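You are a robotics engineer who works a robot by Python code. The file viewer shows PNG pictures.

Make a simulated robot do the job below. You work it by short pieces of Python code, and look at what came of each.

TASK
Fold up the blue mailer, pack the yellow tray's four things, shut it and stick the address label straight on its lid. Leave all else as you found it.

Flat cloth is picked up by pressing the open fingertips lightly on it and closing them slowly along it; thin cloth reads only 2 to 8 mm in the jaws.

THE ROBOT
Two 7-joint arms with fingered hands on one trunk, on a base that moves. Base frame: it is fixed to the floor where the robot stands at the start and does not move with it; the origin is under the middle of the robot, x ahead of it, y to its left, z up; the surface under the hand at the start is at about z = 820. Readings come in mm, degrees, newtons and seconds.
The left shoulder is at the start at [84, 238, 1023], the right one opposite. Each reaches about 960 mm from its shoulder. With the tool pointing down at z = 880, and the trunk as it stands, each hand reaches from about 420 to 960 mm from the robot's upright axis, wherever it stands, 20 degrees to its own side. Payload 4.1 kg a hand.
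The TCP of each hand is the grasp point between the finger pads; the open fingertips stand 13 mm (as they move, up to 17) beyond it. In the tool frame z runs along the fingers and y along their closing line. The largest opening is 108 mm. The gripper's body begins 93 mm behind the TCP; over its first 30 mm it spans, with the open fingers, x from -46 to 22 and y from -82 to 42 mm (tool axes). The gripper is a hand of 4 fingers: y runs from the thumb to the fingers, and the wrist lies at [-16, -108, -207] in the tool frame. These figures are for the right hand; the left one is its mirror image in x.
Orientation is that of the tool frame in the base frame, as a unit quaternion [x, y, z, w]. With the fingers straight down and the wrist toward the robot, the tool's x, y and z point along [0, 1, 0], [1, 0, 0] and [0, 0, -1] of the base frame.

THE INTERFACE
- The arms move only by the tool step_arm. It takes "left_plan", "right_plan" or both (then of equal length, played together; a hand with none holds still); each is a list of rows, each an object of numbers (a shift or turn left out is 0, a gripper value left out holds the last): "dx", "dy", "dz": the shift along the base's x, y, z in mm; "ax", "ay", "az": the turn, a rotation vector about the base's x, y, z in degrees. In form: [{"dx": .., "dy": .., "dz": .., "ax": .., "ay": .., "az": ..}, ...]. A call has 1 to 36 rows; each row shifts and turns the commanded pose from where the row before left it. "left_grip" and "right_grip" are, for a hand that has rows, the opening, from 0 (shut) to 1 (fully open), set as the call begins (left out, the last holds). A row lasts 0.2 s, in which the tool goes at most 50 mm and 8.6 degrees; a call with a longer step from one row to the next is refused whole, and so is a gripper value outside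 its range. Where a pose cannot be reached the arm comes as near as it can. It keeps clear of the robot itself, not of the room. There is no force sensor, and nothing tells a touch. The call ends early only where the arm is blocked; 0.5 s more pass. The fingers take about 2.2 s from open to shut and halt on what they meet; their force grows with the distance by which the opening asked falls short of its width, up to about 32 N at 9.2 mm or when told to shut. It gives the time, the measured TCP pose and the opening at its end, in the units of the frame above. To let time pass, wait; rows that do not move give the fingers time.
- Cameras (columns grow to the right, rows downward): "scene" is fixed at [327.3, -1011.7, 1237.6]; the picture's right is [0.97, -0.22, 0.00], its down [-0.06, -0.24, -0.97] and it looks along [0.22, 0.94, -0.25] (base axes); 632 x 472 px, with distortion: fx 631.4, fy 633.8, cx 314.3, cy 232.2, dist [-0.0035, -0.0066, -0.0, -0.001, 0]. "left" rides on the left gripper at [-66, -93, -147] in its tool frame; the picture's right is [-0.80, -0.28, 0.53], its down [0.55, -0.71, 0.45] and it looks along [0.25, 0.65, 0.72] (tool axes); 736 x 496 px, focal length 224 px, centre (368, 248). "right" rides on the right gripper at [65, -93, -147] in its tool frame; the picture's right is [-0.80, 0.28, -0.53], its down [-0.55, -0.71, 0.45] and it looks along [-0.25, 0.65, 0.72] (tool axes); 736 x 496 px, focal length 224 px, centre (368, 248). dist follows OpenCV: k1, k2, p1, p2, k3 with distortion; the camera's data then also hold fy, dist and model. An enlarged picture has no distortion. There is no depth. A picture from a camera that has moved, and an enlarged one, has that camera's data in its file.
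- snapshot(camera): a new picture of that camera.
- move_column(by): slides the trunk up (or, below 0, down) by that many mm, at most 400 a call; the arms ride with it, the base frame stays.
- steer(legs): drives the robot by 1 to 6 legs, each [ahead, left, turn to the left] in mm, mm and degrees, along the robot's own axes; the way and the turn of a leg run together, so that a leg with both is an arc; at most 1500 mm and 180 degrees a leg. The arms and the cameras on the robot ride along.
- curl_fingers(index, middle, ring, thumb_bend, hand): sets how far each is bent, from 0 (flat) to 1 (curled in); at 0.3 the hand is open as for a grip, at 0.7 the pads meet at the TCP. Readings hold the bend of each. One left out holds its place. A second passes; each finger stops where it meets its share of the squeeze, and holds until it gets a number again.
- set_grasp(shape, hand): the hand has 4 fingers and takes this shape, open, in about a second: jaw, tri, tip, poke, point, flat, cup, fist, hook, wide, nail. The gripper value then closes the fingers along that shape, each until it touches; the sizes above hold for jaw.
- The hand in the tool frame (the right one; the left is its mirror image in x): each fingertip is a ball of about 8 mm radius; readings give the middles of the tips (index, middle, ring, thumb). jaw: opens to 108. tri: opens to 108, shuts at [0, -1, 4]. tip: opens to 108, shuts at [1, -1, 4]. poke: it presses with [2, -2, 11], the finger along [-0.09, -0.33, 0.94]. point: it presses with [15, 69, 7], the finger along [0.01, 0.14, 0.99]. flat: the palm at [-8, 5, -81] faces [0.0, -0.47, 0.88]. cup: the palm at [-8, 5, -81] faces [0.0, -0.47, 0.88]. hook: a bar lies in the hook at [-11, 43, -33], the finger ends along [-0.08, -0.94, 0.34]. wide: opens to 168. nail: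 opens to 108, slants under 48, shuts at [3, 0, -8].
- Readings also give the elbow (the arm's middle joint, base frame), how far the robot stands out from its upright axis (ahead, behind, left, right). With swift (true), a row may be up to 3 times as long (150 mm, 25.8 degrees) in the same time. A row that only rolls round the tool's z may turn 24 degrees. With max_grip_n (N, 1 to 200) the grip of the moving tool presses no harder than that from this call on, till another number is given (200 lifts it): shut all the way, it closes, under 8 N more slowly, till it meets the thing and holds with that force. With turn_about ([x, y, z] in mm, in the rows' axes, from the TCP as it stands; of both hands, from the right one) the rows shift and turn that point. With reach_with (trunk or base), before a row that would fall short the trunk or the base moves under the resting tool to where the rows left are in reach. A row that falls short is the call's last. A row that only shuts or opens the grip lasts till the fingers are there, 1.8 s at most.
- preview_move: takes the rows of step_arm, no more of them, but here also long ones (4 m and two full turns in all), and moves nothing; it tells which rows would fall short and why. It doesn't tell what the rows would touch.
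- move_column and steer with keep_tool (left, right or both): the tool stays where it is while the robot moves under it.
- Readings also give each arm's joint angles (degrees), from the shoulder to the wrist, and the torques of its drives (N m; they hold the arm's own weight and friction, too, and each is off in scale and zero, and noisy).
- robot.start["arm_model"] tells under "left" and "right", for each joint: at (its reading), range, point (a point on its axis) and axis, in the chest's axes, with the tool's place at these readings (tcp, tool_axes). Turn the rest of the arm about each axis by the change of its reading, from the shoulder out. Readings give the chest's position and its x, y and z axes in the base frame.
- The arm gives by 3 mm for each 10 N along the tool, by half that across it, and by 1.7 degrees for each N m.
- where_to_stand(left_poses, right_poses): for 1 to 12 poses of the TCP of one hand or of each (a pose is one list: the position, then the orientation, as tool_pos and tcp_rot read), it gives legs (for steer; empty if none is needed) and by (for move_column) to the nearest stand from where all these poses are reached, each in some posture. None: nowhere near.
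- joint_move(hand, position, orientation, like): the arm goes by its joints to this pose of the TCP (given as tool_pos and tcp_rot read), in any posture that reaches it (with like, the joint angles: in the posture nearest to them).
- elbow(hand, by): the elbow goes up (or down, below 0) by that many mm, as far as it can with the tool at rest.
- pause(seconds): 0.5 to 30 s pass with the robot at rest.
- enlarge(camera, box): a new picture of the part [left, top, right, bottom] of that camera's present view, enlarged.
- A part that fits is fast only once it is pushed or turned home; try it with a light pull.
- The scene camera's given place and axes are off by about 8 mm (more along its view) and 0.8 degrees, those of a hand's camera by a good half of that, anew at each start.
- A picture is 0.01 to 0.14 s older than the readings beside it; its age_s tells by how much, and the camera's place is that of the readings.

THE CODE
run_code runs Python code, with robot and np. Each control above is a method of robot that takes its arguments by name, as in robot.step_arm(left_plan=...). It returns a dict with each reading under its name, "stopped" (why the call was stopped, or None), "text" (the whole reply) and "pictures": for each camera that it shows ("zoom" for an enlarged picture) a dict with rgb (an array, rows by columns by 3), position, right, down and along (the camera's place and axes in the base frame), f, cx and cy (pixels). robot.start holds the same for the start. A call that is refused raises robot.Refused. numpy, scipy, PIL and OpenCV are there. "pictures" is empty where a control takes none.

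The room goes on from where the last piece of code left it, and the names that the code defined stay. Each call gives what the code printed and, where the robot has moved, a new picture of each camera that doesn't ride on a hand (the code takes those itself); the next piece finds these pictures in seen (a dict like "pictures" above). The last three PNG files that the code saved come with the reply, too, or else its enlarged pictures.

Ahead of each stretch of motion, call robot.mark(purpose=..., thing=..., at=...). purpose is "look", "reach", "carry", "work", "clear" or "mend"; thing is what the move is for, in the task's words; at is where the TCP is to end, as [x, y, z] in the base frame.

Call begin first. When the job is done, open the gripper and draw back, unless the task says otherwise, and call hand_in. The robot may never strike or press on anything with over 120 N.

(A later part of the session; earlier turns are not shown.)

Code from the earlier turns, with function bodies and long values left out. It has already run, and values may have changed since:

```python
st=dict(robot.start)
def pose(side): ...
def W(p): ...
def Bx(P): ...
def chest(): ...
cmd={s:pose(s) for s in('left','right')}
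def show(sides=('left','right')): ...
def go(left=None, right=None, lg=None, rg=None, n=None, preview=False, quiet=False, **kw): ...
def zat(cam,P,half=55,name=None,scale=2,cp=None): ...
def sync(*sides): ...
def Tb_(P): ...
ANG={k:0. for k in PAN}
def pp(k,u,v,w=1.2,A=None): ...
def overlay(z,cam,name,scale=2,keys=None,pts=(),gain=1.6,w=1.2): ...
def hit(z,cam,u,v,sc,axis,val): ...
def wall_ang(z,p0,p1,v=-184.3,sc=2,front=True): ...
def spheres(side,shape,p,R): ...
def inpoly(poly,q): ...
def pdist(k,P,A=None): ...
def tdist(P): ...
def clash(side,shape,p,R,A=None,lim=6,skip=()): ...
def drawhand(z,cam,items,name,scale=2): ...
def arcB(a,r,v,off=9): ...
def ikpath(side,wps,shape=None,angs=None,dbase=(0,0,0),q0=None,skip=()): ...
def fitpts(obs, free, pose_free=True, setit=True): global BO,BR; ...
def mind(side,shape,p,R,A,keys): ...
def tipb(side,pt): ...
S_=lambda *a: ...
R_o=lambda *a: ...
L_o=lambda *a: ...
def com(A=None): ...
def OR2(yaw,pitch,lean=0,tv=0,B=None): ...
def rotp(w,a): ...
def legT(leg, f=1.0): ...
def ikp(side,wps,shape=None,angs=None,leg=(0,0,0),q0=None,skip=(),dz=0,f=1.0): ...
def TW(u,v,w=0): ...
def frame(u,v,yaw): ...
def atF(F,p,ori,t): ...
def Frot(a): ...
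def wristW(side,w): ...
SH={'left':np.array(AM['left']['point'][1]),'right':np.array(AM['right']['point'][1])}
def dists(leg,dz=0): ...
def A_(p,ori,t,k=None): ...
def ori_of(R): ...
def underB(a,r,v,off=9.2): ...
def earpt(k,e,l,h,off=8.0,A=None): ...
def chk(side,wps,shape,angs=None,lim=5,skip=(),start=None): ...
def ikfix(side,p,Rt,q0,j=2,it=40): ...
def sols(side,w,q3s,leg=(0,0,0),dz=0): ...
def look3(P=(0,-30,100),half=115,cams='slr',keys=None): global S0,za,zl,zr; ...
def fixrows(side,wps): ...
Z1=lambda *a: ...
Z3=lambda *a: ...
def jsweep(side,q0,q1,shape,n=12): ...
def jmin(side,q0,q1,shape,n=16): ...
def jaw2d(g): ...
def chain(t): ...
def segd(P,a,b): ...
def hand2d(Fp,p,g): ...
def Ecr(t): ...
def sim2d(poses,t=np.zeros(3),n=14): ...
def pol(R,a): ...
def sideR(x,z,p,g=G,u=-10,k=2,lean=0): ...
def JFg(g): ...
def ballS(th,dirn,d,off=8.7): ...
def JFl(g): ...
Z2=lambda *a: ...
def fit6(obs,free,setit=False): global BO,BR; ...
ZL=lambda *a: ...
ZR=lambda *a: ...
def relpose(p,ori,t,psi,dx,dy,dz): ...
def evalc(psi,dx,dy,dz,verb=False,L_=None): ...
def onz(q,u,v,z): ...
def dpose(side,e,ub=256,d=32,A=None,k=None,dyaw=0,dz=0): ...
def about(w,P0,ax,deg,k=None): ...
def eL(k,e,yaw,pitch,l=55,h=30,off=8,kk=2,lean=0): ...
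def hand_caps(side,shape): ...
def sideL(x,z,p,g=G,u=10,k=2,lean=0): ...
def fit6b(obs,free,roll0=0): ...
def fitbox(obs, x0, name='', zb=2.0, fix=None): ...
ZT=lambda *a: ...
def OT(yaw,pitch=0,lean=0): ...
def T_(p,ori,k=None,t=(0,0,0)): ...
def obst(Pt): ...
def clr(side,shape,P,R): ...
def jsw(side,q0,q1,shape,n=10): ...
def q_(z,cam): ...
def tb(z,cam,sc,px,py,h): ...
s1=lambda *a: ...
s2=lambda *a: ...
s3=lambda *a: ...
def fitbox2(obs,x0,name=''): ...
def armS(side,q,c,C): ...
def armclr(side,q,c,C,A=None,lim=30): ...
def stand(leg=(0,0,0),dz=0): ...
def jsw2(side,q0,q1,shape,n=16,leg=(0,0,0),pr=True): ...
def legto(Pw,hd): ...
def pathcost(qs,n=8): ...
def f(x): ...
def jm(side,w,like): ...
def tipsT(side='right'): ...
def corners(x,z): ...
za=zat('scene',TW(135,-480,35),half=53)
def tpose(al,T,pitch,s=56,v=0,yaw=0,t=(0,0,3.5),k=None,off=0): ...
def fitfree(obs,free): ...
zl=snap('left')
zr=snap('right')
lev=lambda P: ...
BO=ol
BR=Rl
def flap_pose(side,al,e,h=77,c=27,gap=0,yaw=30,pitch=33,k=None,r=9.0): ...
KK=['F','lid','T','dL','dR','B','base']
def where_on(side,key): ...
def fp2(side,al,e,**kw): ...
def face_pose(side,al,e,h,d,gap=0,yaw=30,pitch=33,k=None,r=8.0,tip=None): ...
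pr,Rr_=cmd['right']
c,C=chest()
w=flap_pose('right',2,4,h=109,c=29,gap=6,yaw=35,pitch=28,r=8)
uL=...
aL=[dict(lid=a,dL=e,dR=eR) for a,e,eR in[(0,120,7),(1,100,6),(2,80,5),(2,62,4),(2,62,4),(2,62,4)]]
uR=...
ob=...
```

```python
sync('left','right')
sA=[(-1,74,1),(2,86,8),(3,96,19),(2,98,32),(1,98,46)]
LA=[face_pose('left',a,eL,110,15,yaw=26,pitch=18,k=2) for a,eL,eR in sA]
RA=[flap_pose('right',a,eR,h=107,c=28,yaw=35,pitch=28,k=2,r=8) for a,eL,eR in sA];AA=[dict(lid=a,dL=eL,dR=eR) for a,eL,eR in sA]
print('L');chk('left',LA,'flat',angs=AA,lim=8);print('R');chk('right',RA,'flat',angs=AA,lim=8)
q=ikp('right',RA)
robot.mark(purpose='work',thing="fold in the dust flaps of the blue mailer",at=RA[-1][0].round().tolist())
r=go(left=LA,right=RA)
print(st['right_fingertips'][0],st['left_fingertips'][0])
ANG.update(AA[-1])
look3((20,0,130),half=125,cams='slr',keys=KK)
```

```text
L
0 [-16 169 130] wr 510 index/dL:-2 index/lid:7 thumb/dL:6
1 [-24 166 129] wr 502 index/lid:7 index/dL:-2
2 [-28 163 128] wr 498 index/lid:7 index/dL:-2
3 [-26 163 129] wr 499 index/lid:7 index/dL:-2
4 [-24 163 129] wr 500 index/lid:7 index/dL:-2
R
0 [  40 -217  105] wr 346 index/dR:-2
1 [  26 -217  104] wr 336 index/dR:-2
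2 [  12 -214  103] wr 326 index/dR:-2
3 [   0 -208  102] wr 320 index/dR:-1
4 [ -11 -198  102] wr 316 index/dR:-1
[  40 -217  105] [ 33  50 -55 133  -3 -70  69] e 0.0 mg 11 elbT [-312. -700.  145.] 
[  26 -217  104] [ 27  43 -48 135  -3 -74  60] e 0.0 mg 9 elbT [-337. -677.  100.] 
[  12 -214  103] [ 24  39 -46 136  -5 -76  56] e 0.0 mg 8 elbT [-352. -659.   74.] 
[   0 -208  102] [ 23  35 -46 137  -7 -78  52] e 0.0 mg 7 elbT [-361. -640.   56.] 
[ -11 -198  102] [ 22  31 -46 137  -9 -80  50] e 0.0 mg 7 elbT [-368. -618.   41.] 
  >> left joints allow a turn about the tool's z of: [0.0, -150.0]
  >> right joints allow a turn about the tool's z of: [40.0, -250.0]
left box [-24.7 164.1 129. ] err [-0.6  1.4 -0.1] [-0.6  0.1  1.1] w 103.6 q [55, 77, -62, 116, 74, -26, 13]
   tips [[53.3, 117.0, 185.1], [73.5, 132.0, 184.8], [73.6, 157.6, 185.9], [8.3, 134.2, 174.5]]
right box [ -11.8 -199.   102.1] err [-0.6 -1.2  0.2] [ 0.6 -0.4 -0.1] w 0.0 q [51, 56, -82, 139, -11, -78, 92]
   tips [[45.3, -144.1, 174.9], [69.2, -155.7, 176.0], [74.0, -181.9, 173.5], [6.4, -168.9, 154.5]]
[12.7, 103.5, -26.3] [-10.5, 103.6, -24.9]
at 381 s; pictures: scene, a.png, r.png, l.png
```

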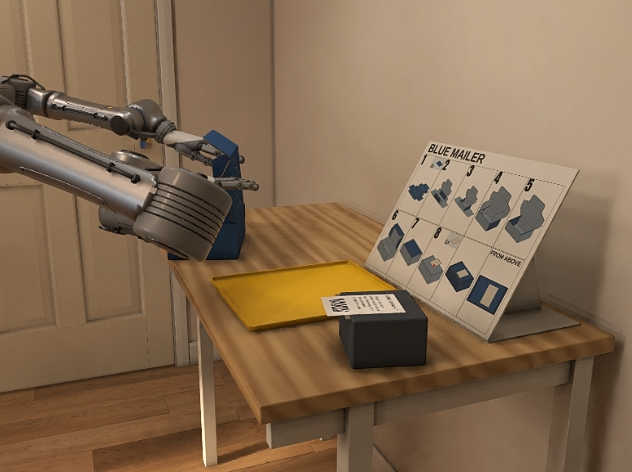

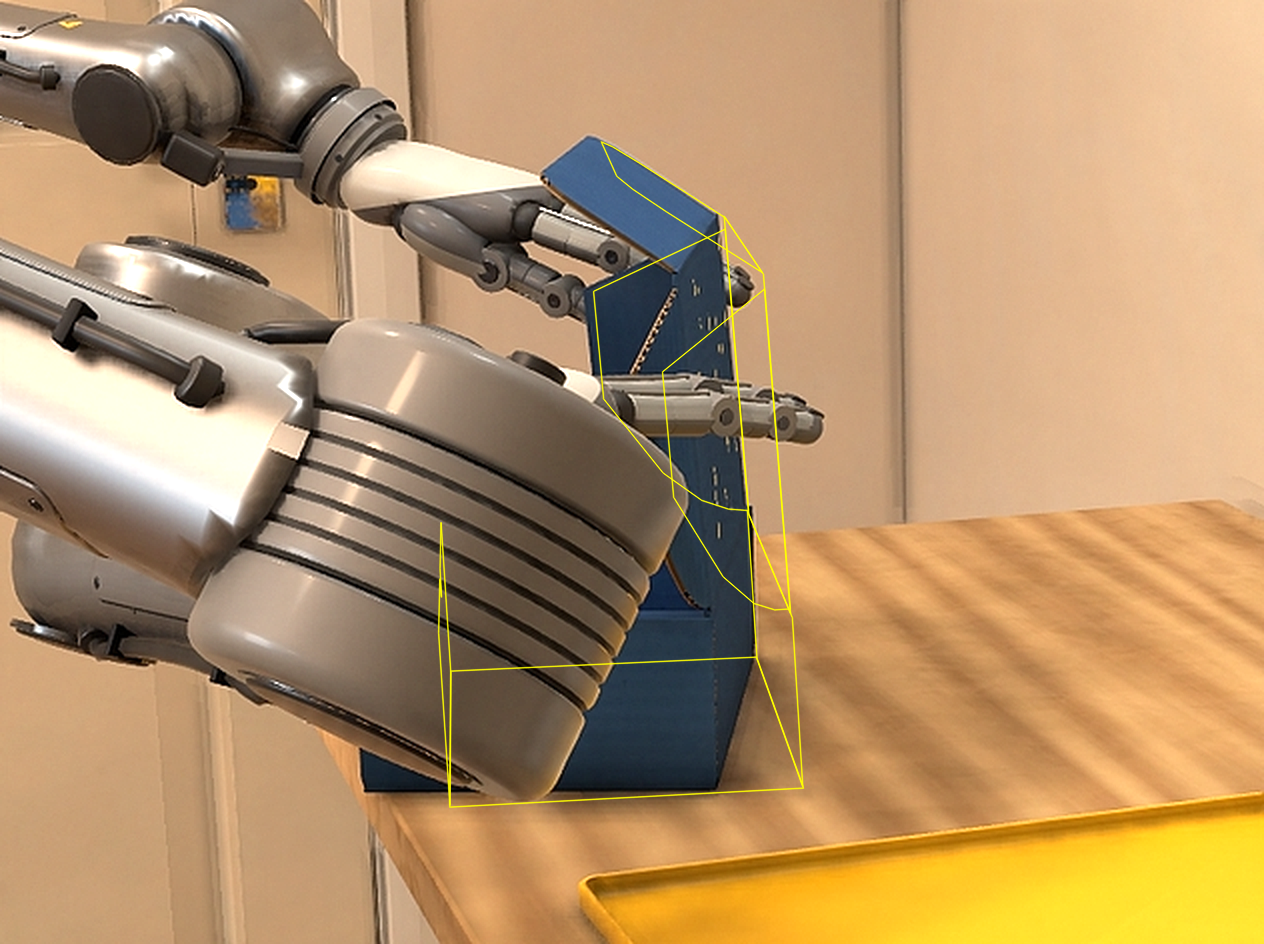

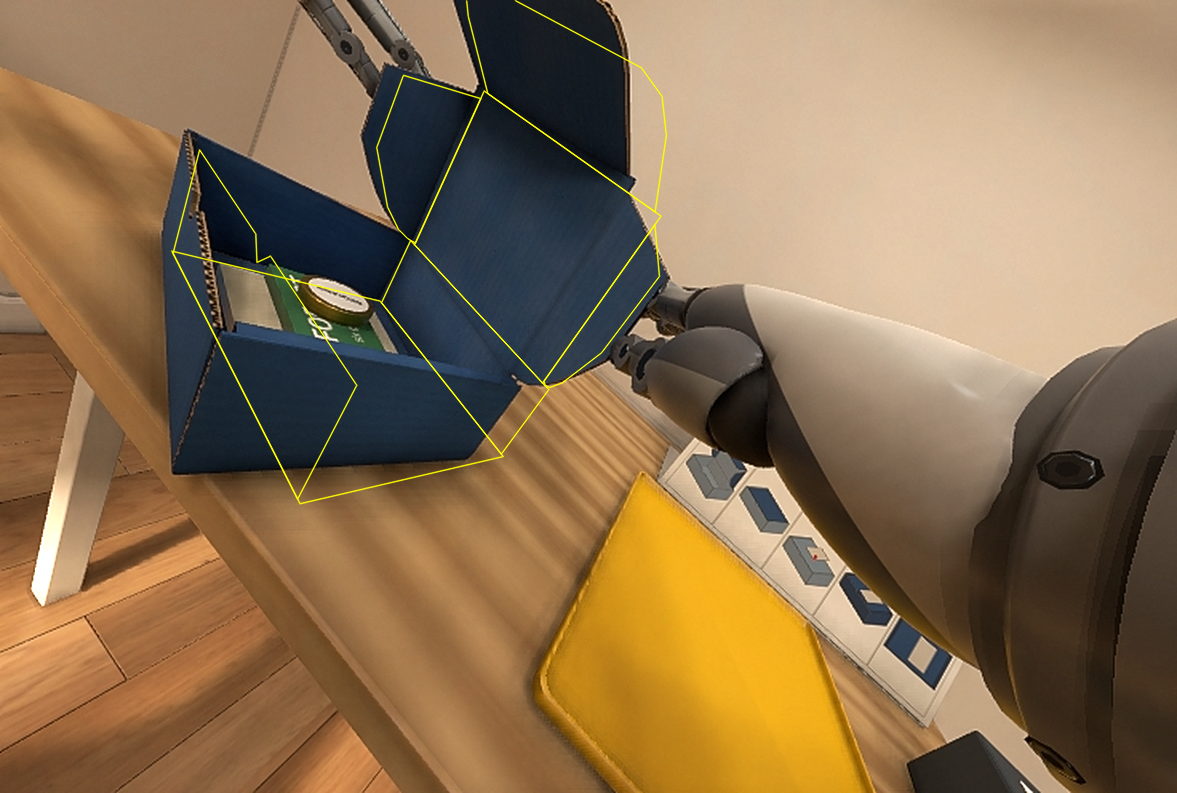

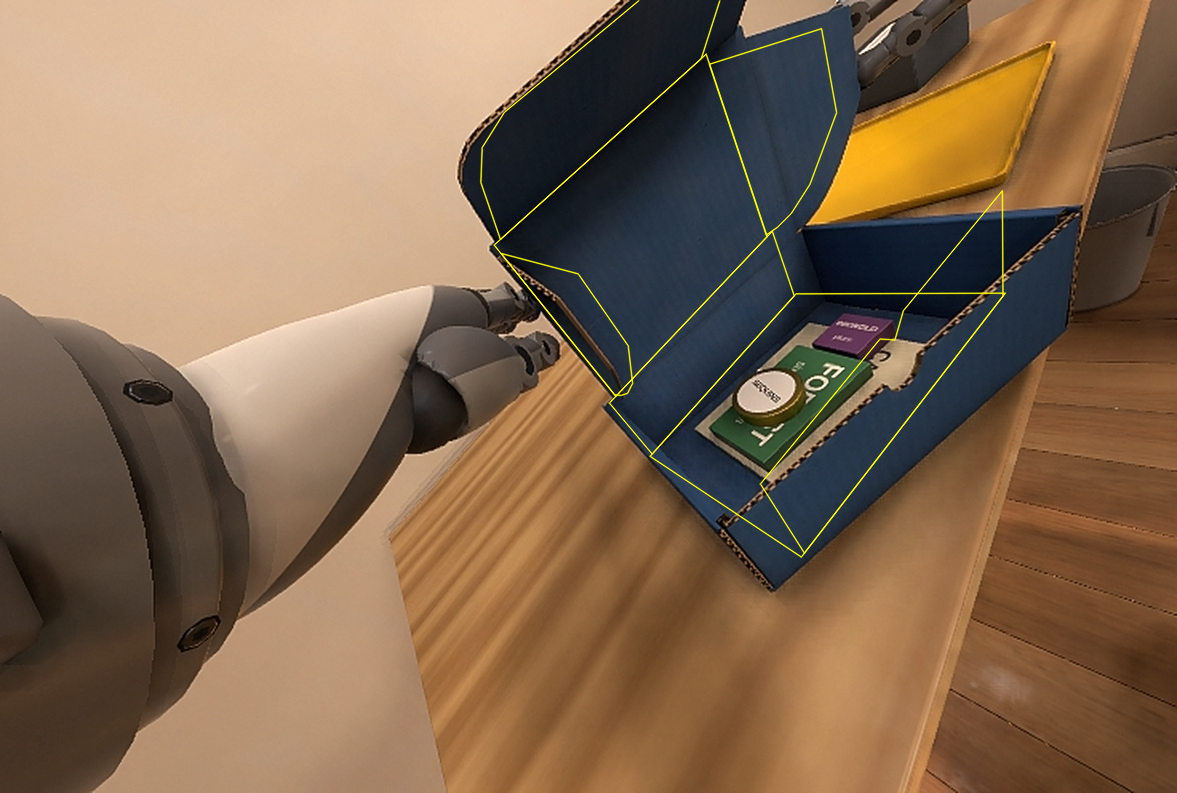

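```python
ob=[(za,'scene',2.0,364,792,'base',-77,-116,0),(za,'scene',2.0,717,790,'base',77,-116,0),(za,'scene',2.0,675,273,'lid',302,-105,0),(za,'scene',2.0,584,289,'dL',271.8,171.9,1.2),(za,'scene',2.0,720,214,'lid',302,105,0),(za,'scene',2.0,755,657,'base',77,116,0),(za,'scene',2.0,541,177,'T',373,-77,0),
(zr,'right',1.6,173,473,'base',-77,-116,0),(zr,'right',1.6,467,457,'base',77,-116,0),(zr,'right',1.6,670,277,'dR',271.8,-171.9,0),(zr,'right',1.6,635,180,'lid',302,-105,0),(zr,'right',1.6,385,65,'dL',271.8,171.9,0),(zr,'right',1.6,361,134,'dL',219,171.9,0),
(zl,'left',1.6,775,591,'base',-77,116,0),(zl,'left',1.6,1070,322,'base',-77,-116,0),(zl,'left',1.6,490,248,'lid',302,105,0),(zl,'left',1.6,846,6,'dR',271.8,-171.9,0),(zl,'left',1.6,742,27,'lid',302,-105,0),(zl,'left',1.6,553,296,'dL',271.8,171.9,0)]
for i in range(2): fit6(ob,['lid','dL','dR','T','B'],setit=True)
print(Tb_(BO),np.degrees(np.arctan2(BR[1,0],BR[0,0]))-9.15);show()
where_on('left','dL');where_on('right','dR')
print('corners T',[Tb_(W((a,b,0))).round()[:2].tolist() for a in(-77,77) for b in(-116,116)])
print(clash('left','flat',*pose('left'),lim=10),'|',clash('right','flat',*pose('right'),lim=10))
overlay(za,'scene','a.png',scale=2.0,keys=KK);overlay(zr,'right','r.png',scale=1.6,gain=1.3,keys=KK)
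z_=zat('left',pose('left')[0]+pose('left')[1]@np.array([0,100,-20]),half=60,cp=zl);overlay(z_,'left','l.png',scale=1.5,gain=1.8,keys=['dL','lid'])
```

```text
shift [-18.6  15.6  -9.1] roll,pitch,dz [-0.1  0.5  0.9] {'lid': 2.8, 'dL': 95.3, 'dR': 11.4, 'T': 54.4, 'B': 91.6} res [0.6 0.4 1.1 0.6 0.8 0.4 1.1 0.3 1.4 0.2 0.8 1.3 0.7 0.7 1.4 0.2 0.5 1.1
 1. ]
shift [-0.  0. -0.] roll,pitch,dz [-0.1  0.5  0.9] {'lid': 2.8, 'dL': 95.3, 'dR': 11.3, 'T': 54.4, 'B': 91.6} res [0.6 0.4 1.1 0.6 0.8 0.4 1.1 0.3 1.4 0.2 0.8 1.3 0.7 0.7 1.4 0.2 0.5 1.
 1. ]
[-84.77555572 -48.84002914   0.        ] -19.698955366793975
left box [-29.6 145.6 129. ] err [-0.8  1.3 -0.1] [-0.6 -0.   1.1] w 103.6 q [55, 77, -62, 116, 74, -26, 13]
   tips [[54.9, 111.6, 185.1], [72.5, 129.6, 184.8], [68.5, 154.8, 185.9], [7.8, 121.4, 174.5]]
right box [  40.9 -210.8  102.1] err [-0.4 -1.2  0.2] [ 0.7 -0.3 -0.1] w 0.0 q [51, 56, -82, 139, -11, -78, 92]
   tips [[88.5, -147.5, 174.9], [114.0, -155.2, 176.0], [122.8, -180.3, 173.5], [54.1, -178.2, 154.5]]
left c 0 h,d,w 108.4 10.1 -6.4
left c 15 h,d,w 116.1 21.9 -11.6
left c 27 h,d,w 122.2 31.3 -15.8
left c 40 h,d,w 128.9 41.6 -20.3
right c 0 h,d,w 95.6 37.5 -28.7
right c 15 h,d,w 100.3 49.7 -21.5
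right c 27 h,d,w 104.2 59.5 -15.7
right c 40 h,d,w 108.3 70.2 -9.5
corners T [[-196.0, -132.0], [-118.0, 86.0], [-51.0, -184.0], [27.0, 34.0]]
index/lid:2 index/dL:-5 | index/dR:1 thumb/dR:-3
at 381 s; pictures: a.png, r.png, l.png
```

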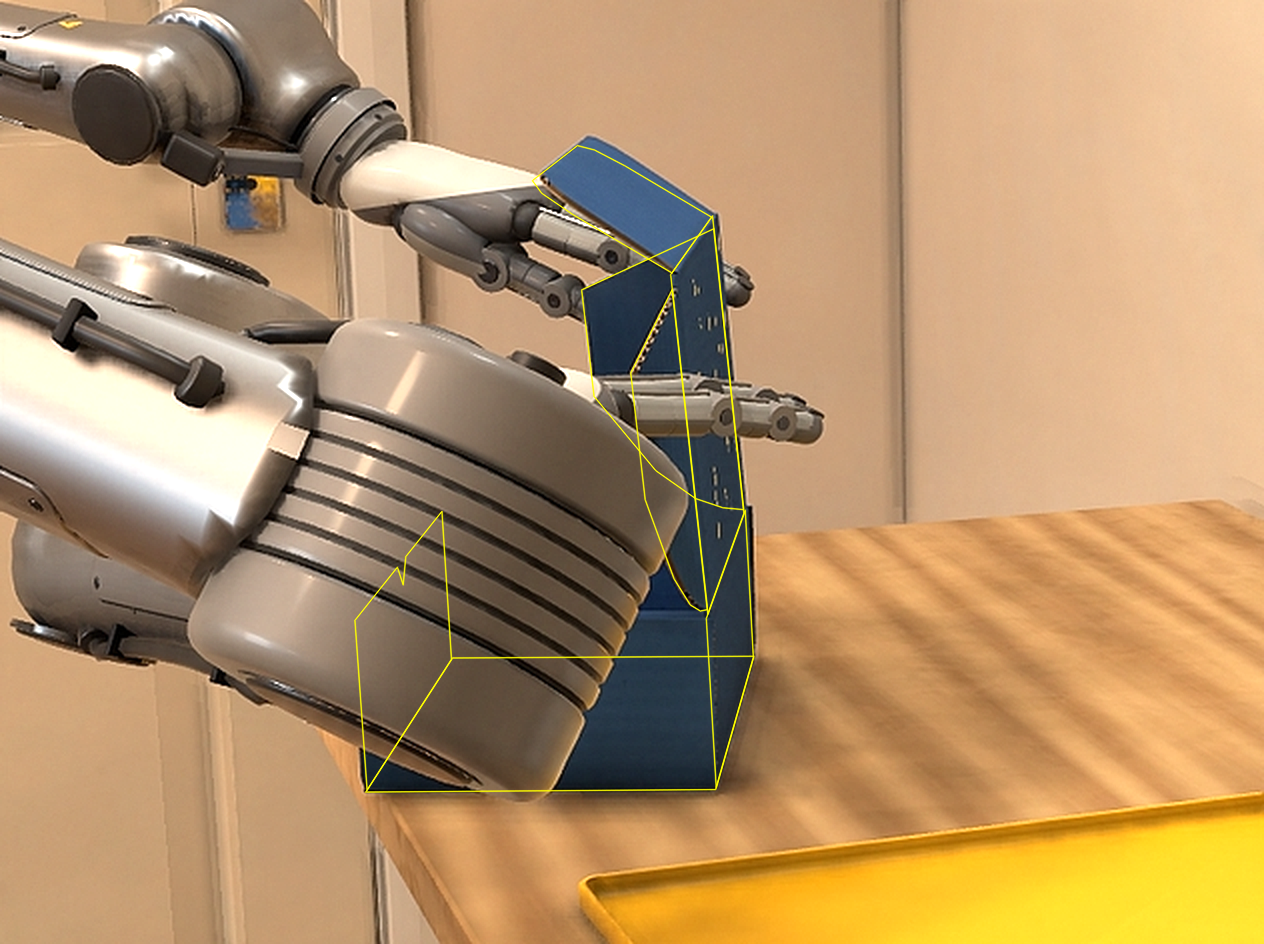

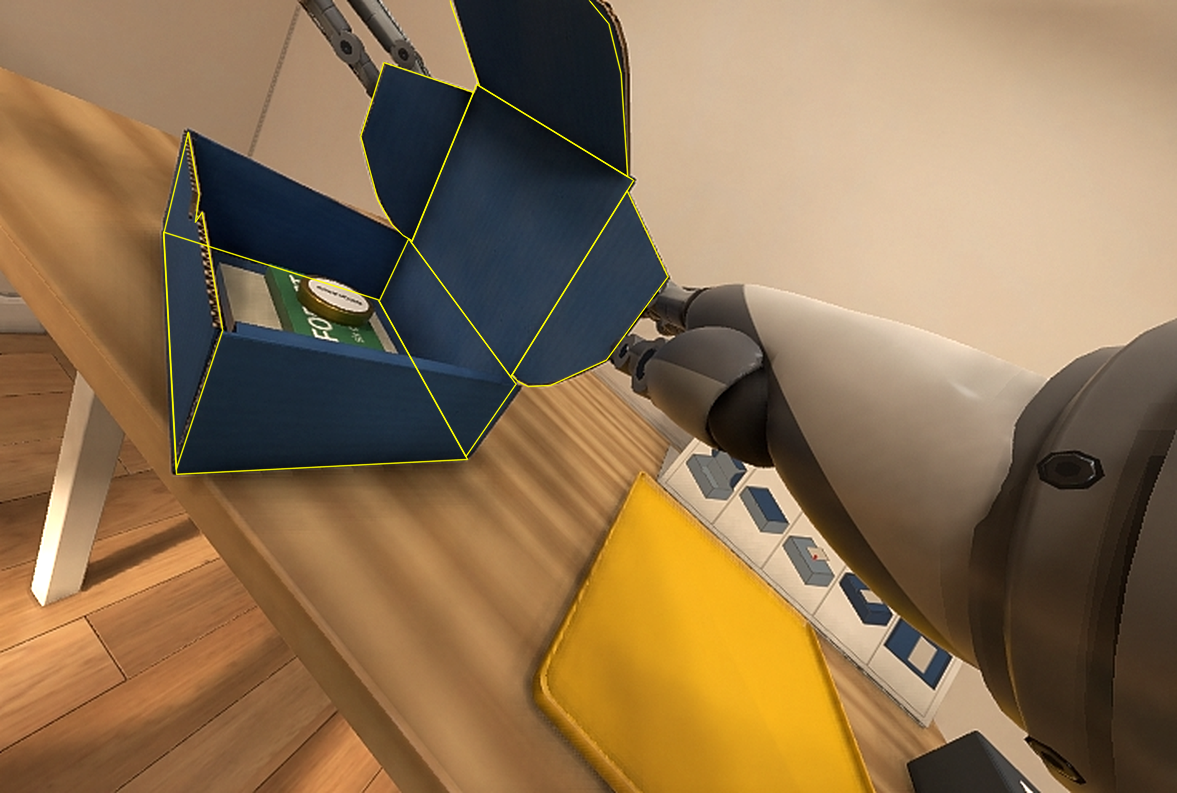

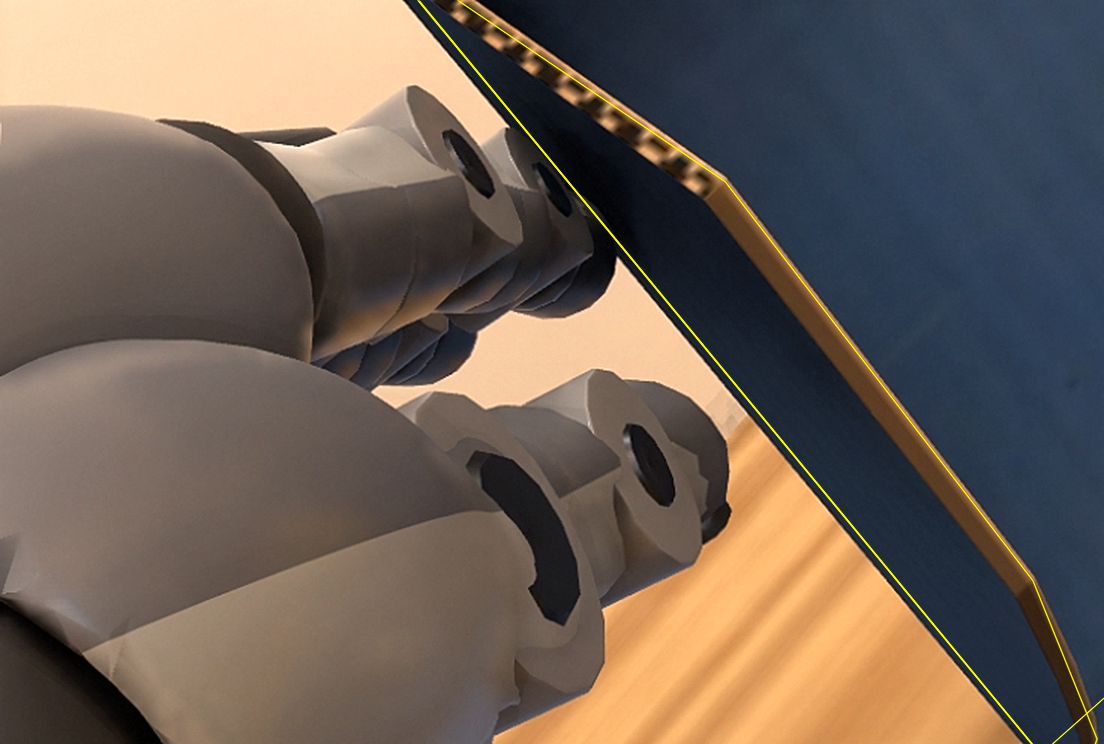

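```python
pr,Rr_=cmd['right']
wB=[(pr+BR@np.array(x),Rr_,2) for x in[(-0.5,5,0),(-2,11,0),(-3,17,0),(-3,23,0)]]
robot.mark(purpose='work',thing="fold in the right dust flap of the blue mailer",at=wB[-1][0].round().tolist())
r=go(right=wB);show(['left'])
print(st['right_fingertips'],st['left_fingertips'][0])
look3((20,0,130),half=125,cams='slr',keys=KK)
```

```text
>> right joints allow a turn about the tool's z of: [40.0, -240.0]
right box [  39.  -186.7  101.9] err [ 0.7 -0.2 -0. ] [ 0.1 -0.4  0.1] w 103.8 q [53, 52, -82, 137, -9, -80, 91]
   tips [[85.6, -122.6, 175.6], [111.7, -130.1, 175.4], [120.7, -155.2, 173.2], [52.0, -153.6, 154.0]]
left box [-30.4 143.6 129.1] err [-1.5 -0.8 -0. ] [-0.3 -0.1  0.4] w 0.0 q [55, 77, -63, 116, 74, -26, 12]
   tips [[52.5, 104.8, 187.3], [71.4, 125.8, 185.0], [67.8, 151.0, 186.3], [6.6, 118.5, 174.5]]
[[13.1, 103.8, -27.8], [-10.5, 115.5, -21.2], [-34.7, 104.6, -24.4], [14.5, 53.3, -30.5]] [-13.9, 104.1, -27.0]
at 383 s; pictures: scene, a.png, r.png, l.png
```

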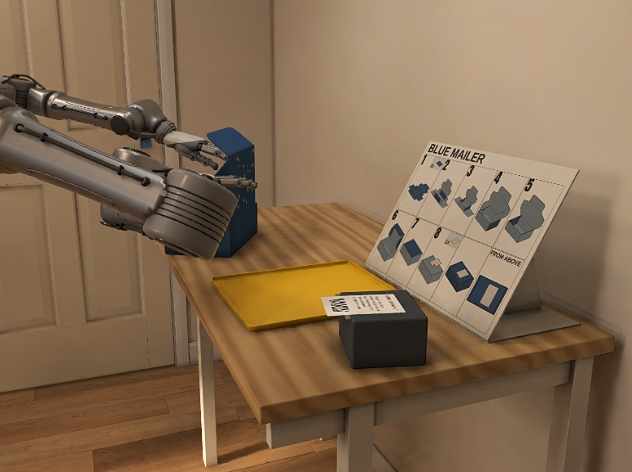

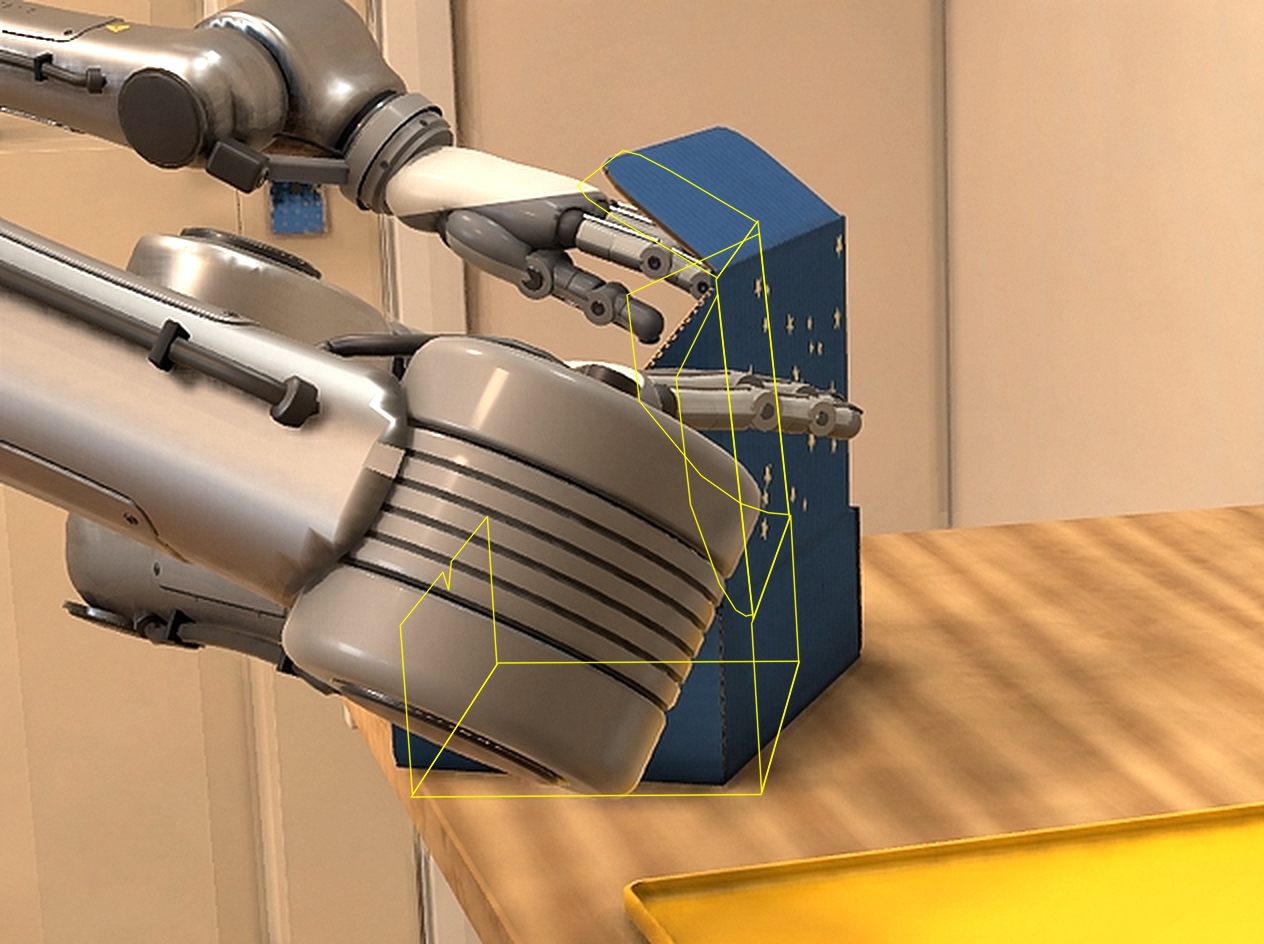

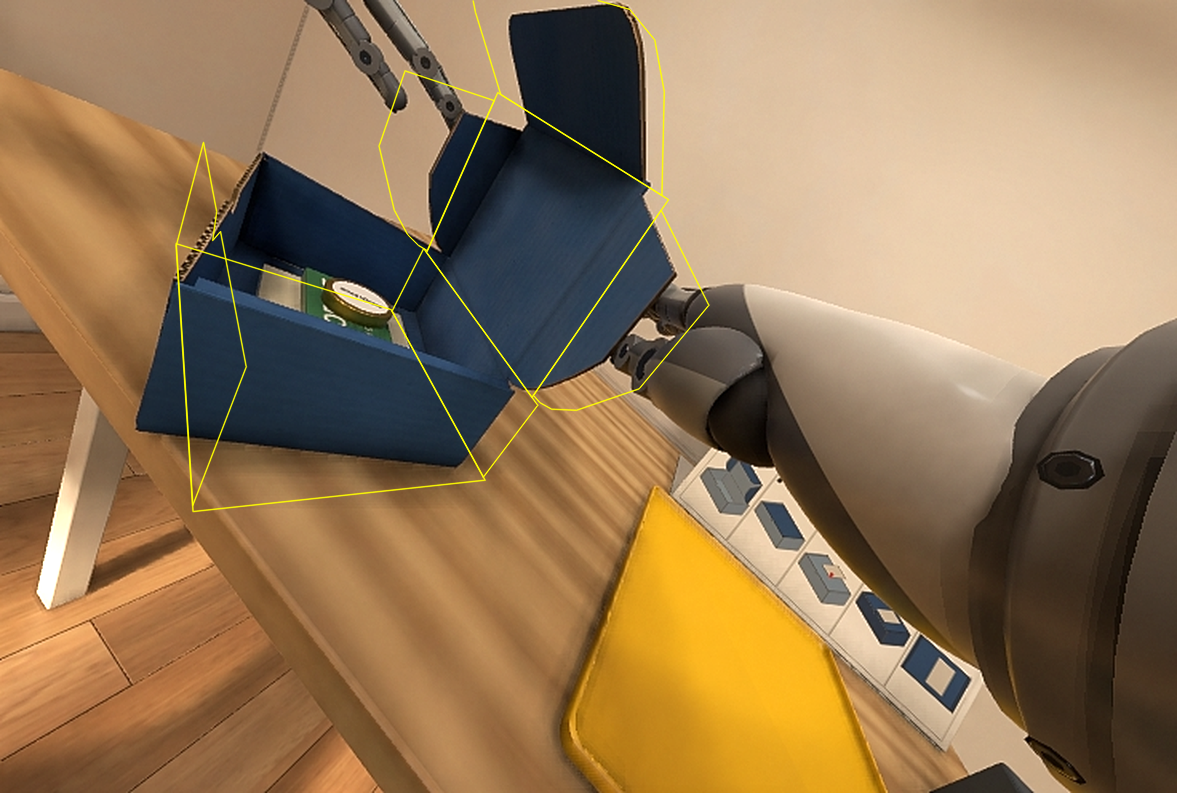

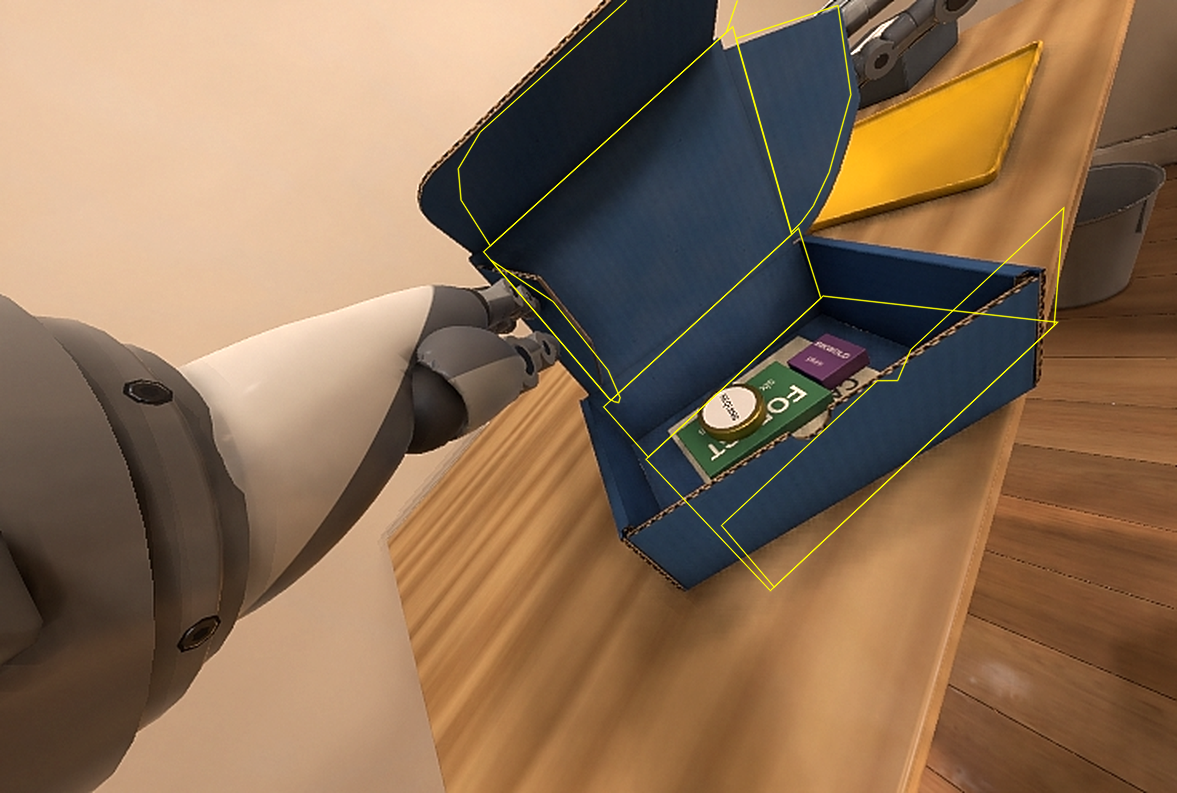

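```python
ob=[(za,'scene',2.0,397,766,'base',-77,-116,0),(za,'scene',2.0,724,783,'base',77,-116,0),(za,'scene',2.0,716,272,'lid',302,-105,0),(za,'scene',2.0,845,216,'lid',302,105,0),(za,'scene',2.0,861,655,'base',77,116,0),(za,'scene',2.0,603,167,'T',373,-77,0),
(zr,'right',1.6,136,429,'base',-77,-116,0),(zr,'right',1.6,458,466,'base',77,-116,0),(zr,'right',1.6,677,273,'dR',271.8,-171.9,0),(zr,'right',1.6,651,185,'lid',302,-105,0),(zr,'right',1.6,466,112,'dL',271.8,171.9,0),(zr,'right',1.6,429,176,'dL',219,171.9,0),
(zl,'left',1.6,686,589,'base',-77,116,0),(zl,'left',1.6,1038,384,'base',-77,-116,0),(zl,'left',1.6,469,259,'lid',302,105,0),(zl,'left',1.6,838,4,'dR',271.8,-171.9,0),(zl,'left',1.6,722,40,'lid',302,-105,0),(zl,'left',1.6,538,276,'dL',271.8,171.9,0)]
for i in range(2): fit6(ob,['lid','dL','dR','T','B'],setit=True)
print(Tb_(BO),np.degrees(np.arctan2(BR[1,0],BR[0,0]))-9.15);show()
where_on('left','dL');where_on('right','dR')
print('corners T',[Tb_(W((a,b,0))).round()[:2].tolist() for a in(-77,77) for b in(-116,116)])
print(clash('left','flat',*pose('left'),lim=10),'|',clash('right','flat',*pose('right'),lim=10))
c,C=chest();print('shoulders',[Bx(c+C@SH[s]).round() for s in('left','right')])
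overlay(za,'scene','a.png',scale=2.0,keys=KK);overlay(zl,'left','l.png',scale=1.6,gain=1.3,keys=KK)
z_=zat('right',pose('right')[0]+pose('right')[1]@np.array([0,80,-30]),half=60,cp=zr);overlay(z_,'right','r.png',scale=1.5,gain=1.8,keys=['dR','lid'])
```

```text
shift [  8.   27.7 -12. ] roll,pitch,dz [0.1 0.4 1.1] {'lid': -0.2, 'dL': 123.3, 'dR': 8.0, 'T': 55.2, 'B': 90.7} res [0.3 1.7 0.5 0.2 0.9 0.5 0.1 0.7 0.2 0.4 0.9 2.  0.9 0.5 0.4 0.7 1.9 0.1]
shift [ 0.  0. -0.] roll,pitch,dz [0.1 0.4 1.1] {'lid': -0.3, 'dL': 123.4, 'dR': 8.0, 'T': 55.2, 'B': 90.8} res [0.3 1.7 0.5 0.2 0.9 0.5 0.1 0.7 0.2 0.4 0.8 2.  0.9 0.5 0.4 0.7 1.9 0.1]
[-67.88524681 -25.4757242    0.        ] -31.74052976081576
left box [-61.7 105.3 129.1] err [-1.3 -1.1 -0. ] [-0.2 -0.2  0.4] w 0.0 q [55, 77, -63, 116, 74, -26, 12]
   tips [[27.4, 84.7, 187.3], [41.5, 109.1, 185.0], [32.7, 133.1, 186.3], [-20.3, 88.5, 174.5]]
right box [  75.  -203.2  101.9] err [ 0.7 -0.  -0. ] [ 0.2 -0.4  0.1] w 103.8 q [53, 52, -82, 137, -9, -80, 91]
   tips [[107.3, -130.8, 175.6], [134.3, -132.7, 175.4], [148.3, -155.4, 173.2], [80.8, -168.1, 154.0]]
left c 0 h,d,w 109.9 50.3 -7.7
left c 15 h,d,w 116.4 60.3 -16.8
left c 27 h,d,w 121.6 68.4 -24.0
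left c 40 h,d,w 127.3 77.0 -31.8
right c 0 h,d,w 97.4 21.1 -34.9
right c 15 h,d,w 101.4 34.5 -29.4
right c 27 h,d,w 104.5 45.2 -25.0
right c 40 h,d,w 108.0 56.8 -20.3
corners T [[-194.0, -84.0], [-72.0, 114.0], [-63.0, -165.0], [59.0, 33.0]]
index/dL:-0 | index/dR:6 thumb/dR:2
shoulders [array([-489., -285.,  350.]), array([-172., -631.,  371.])]
at 383 s; pictures: a.png, l.png, r.png
```

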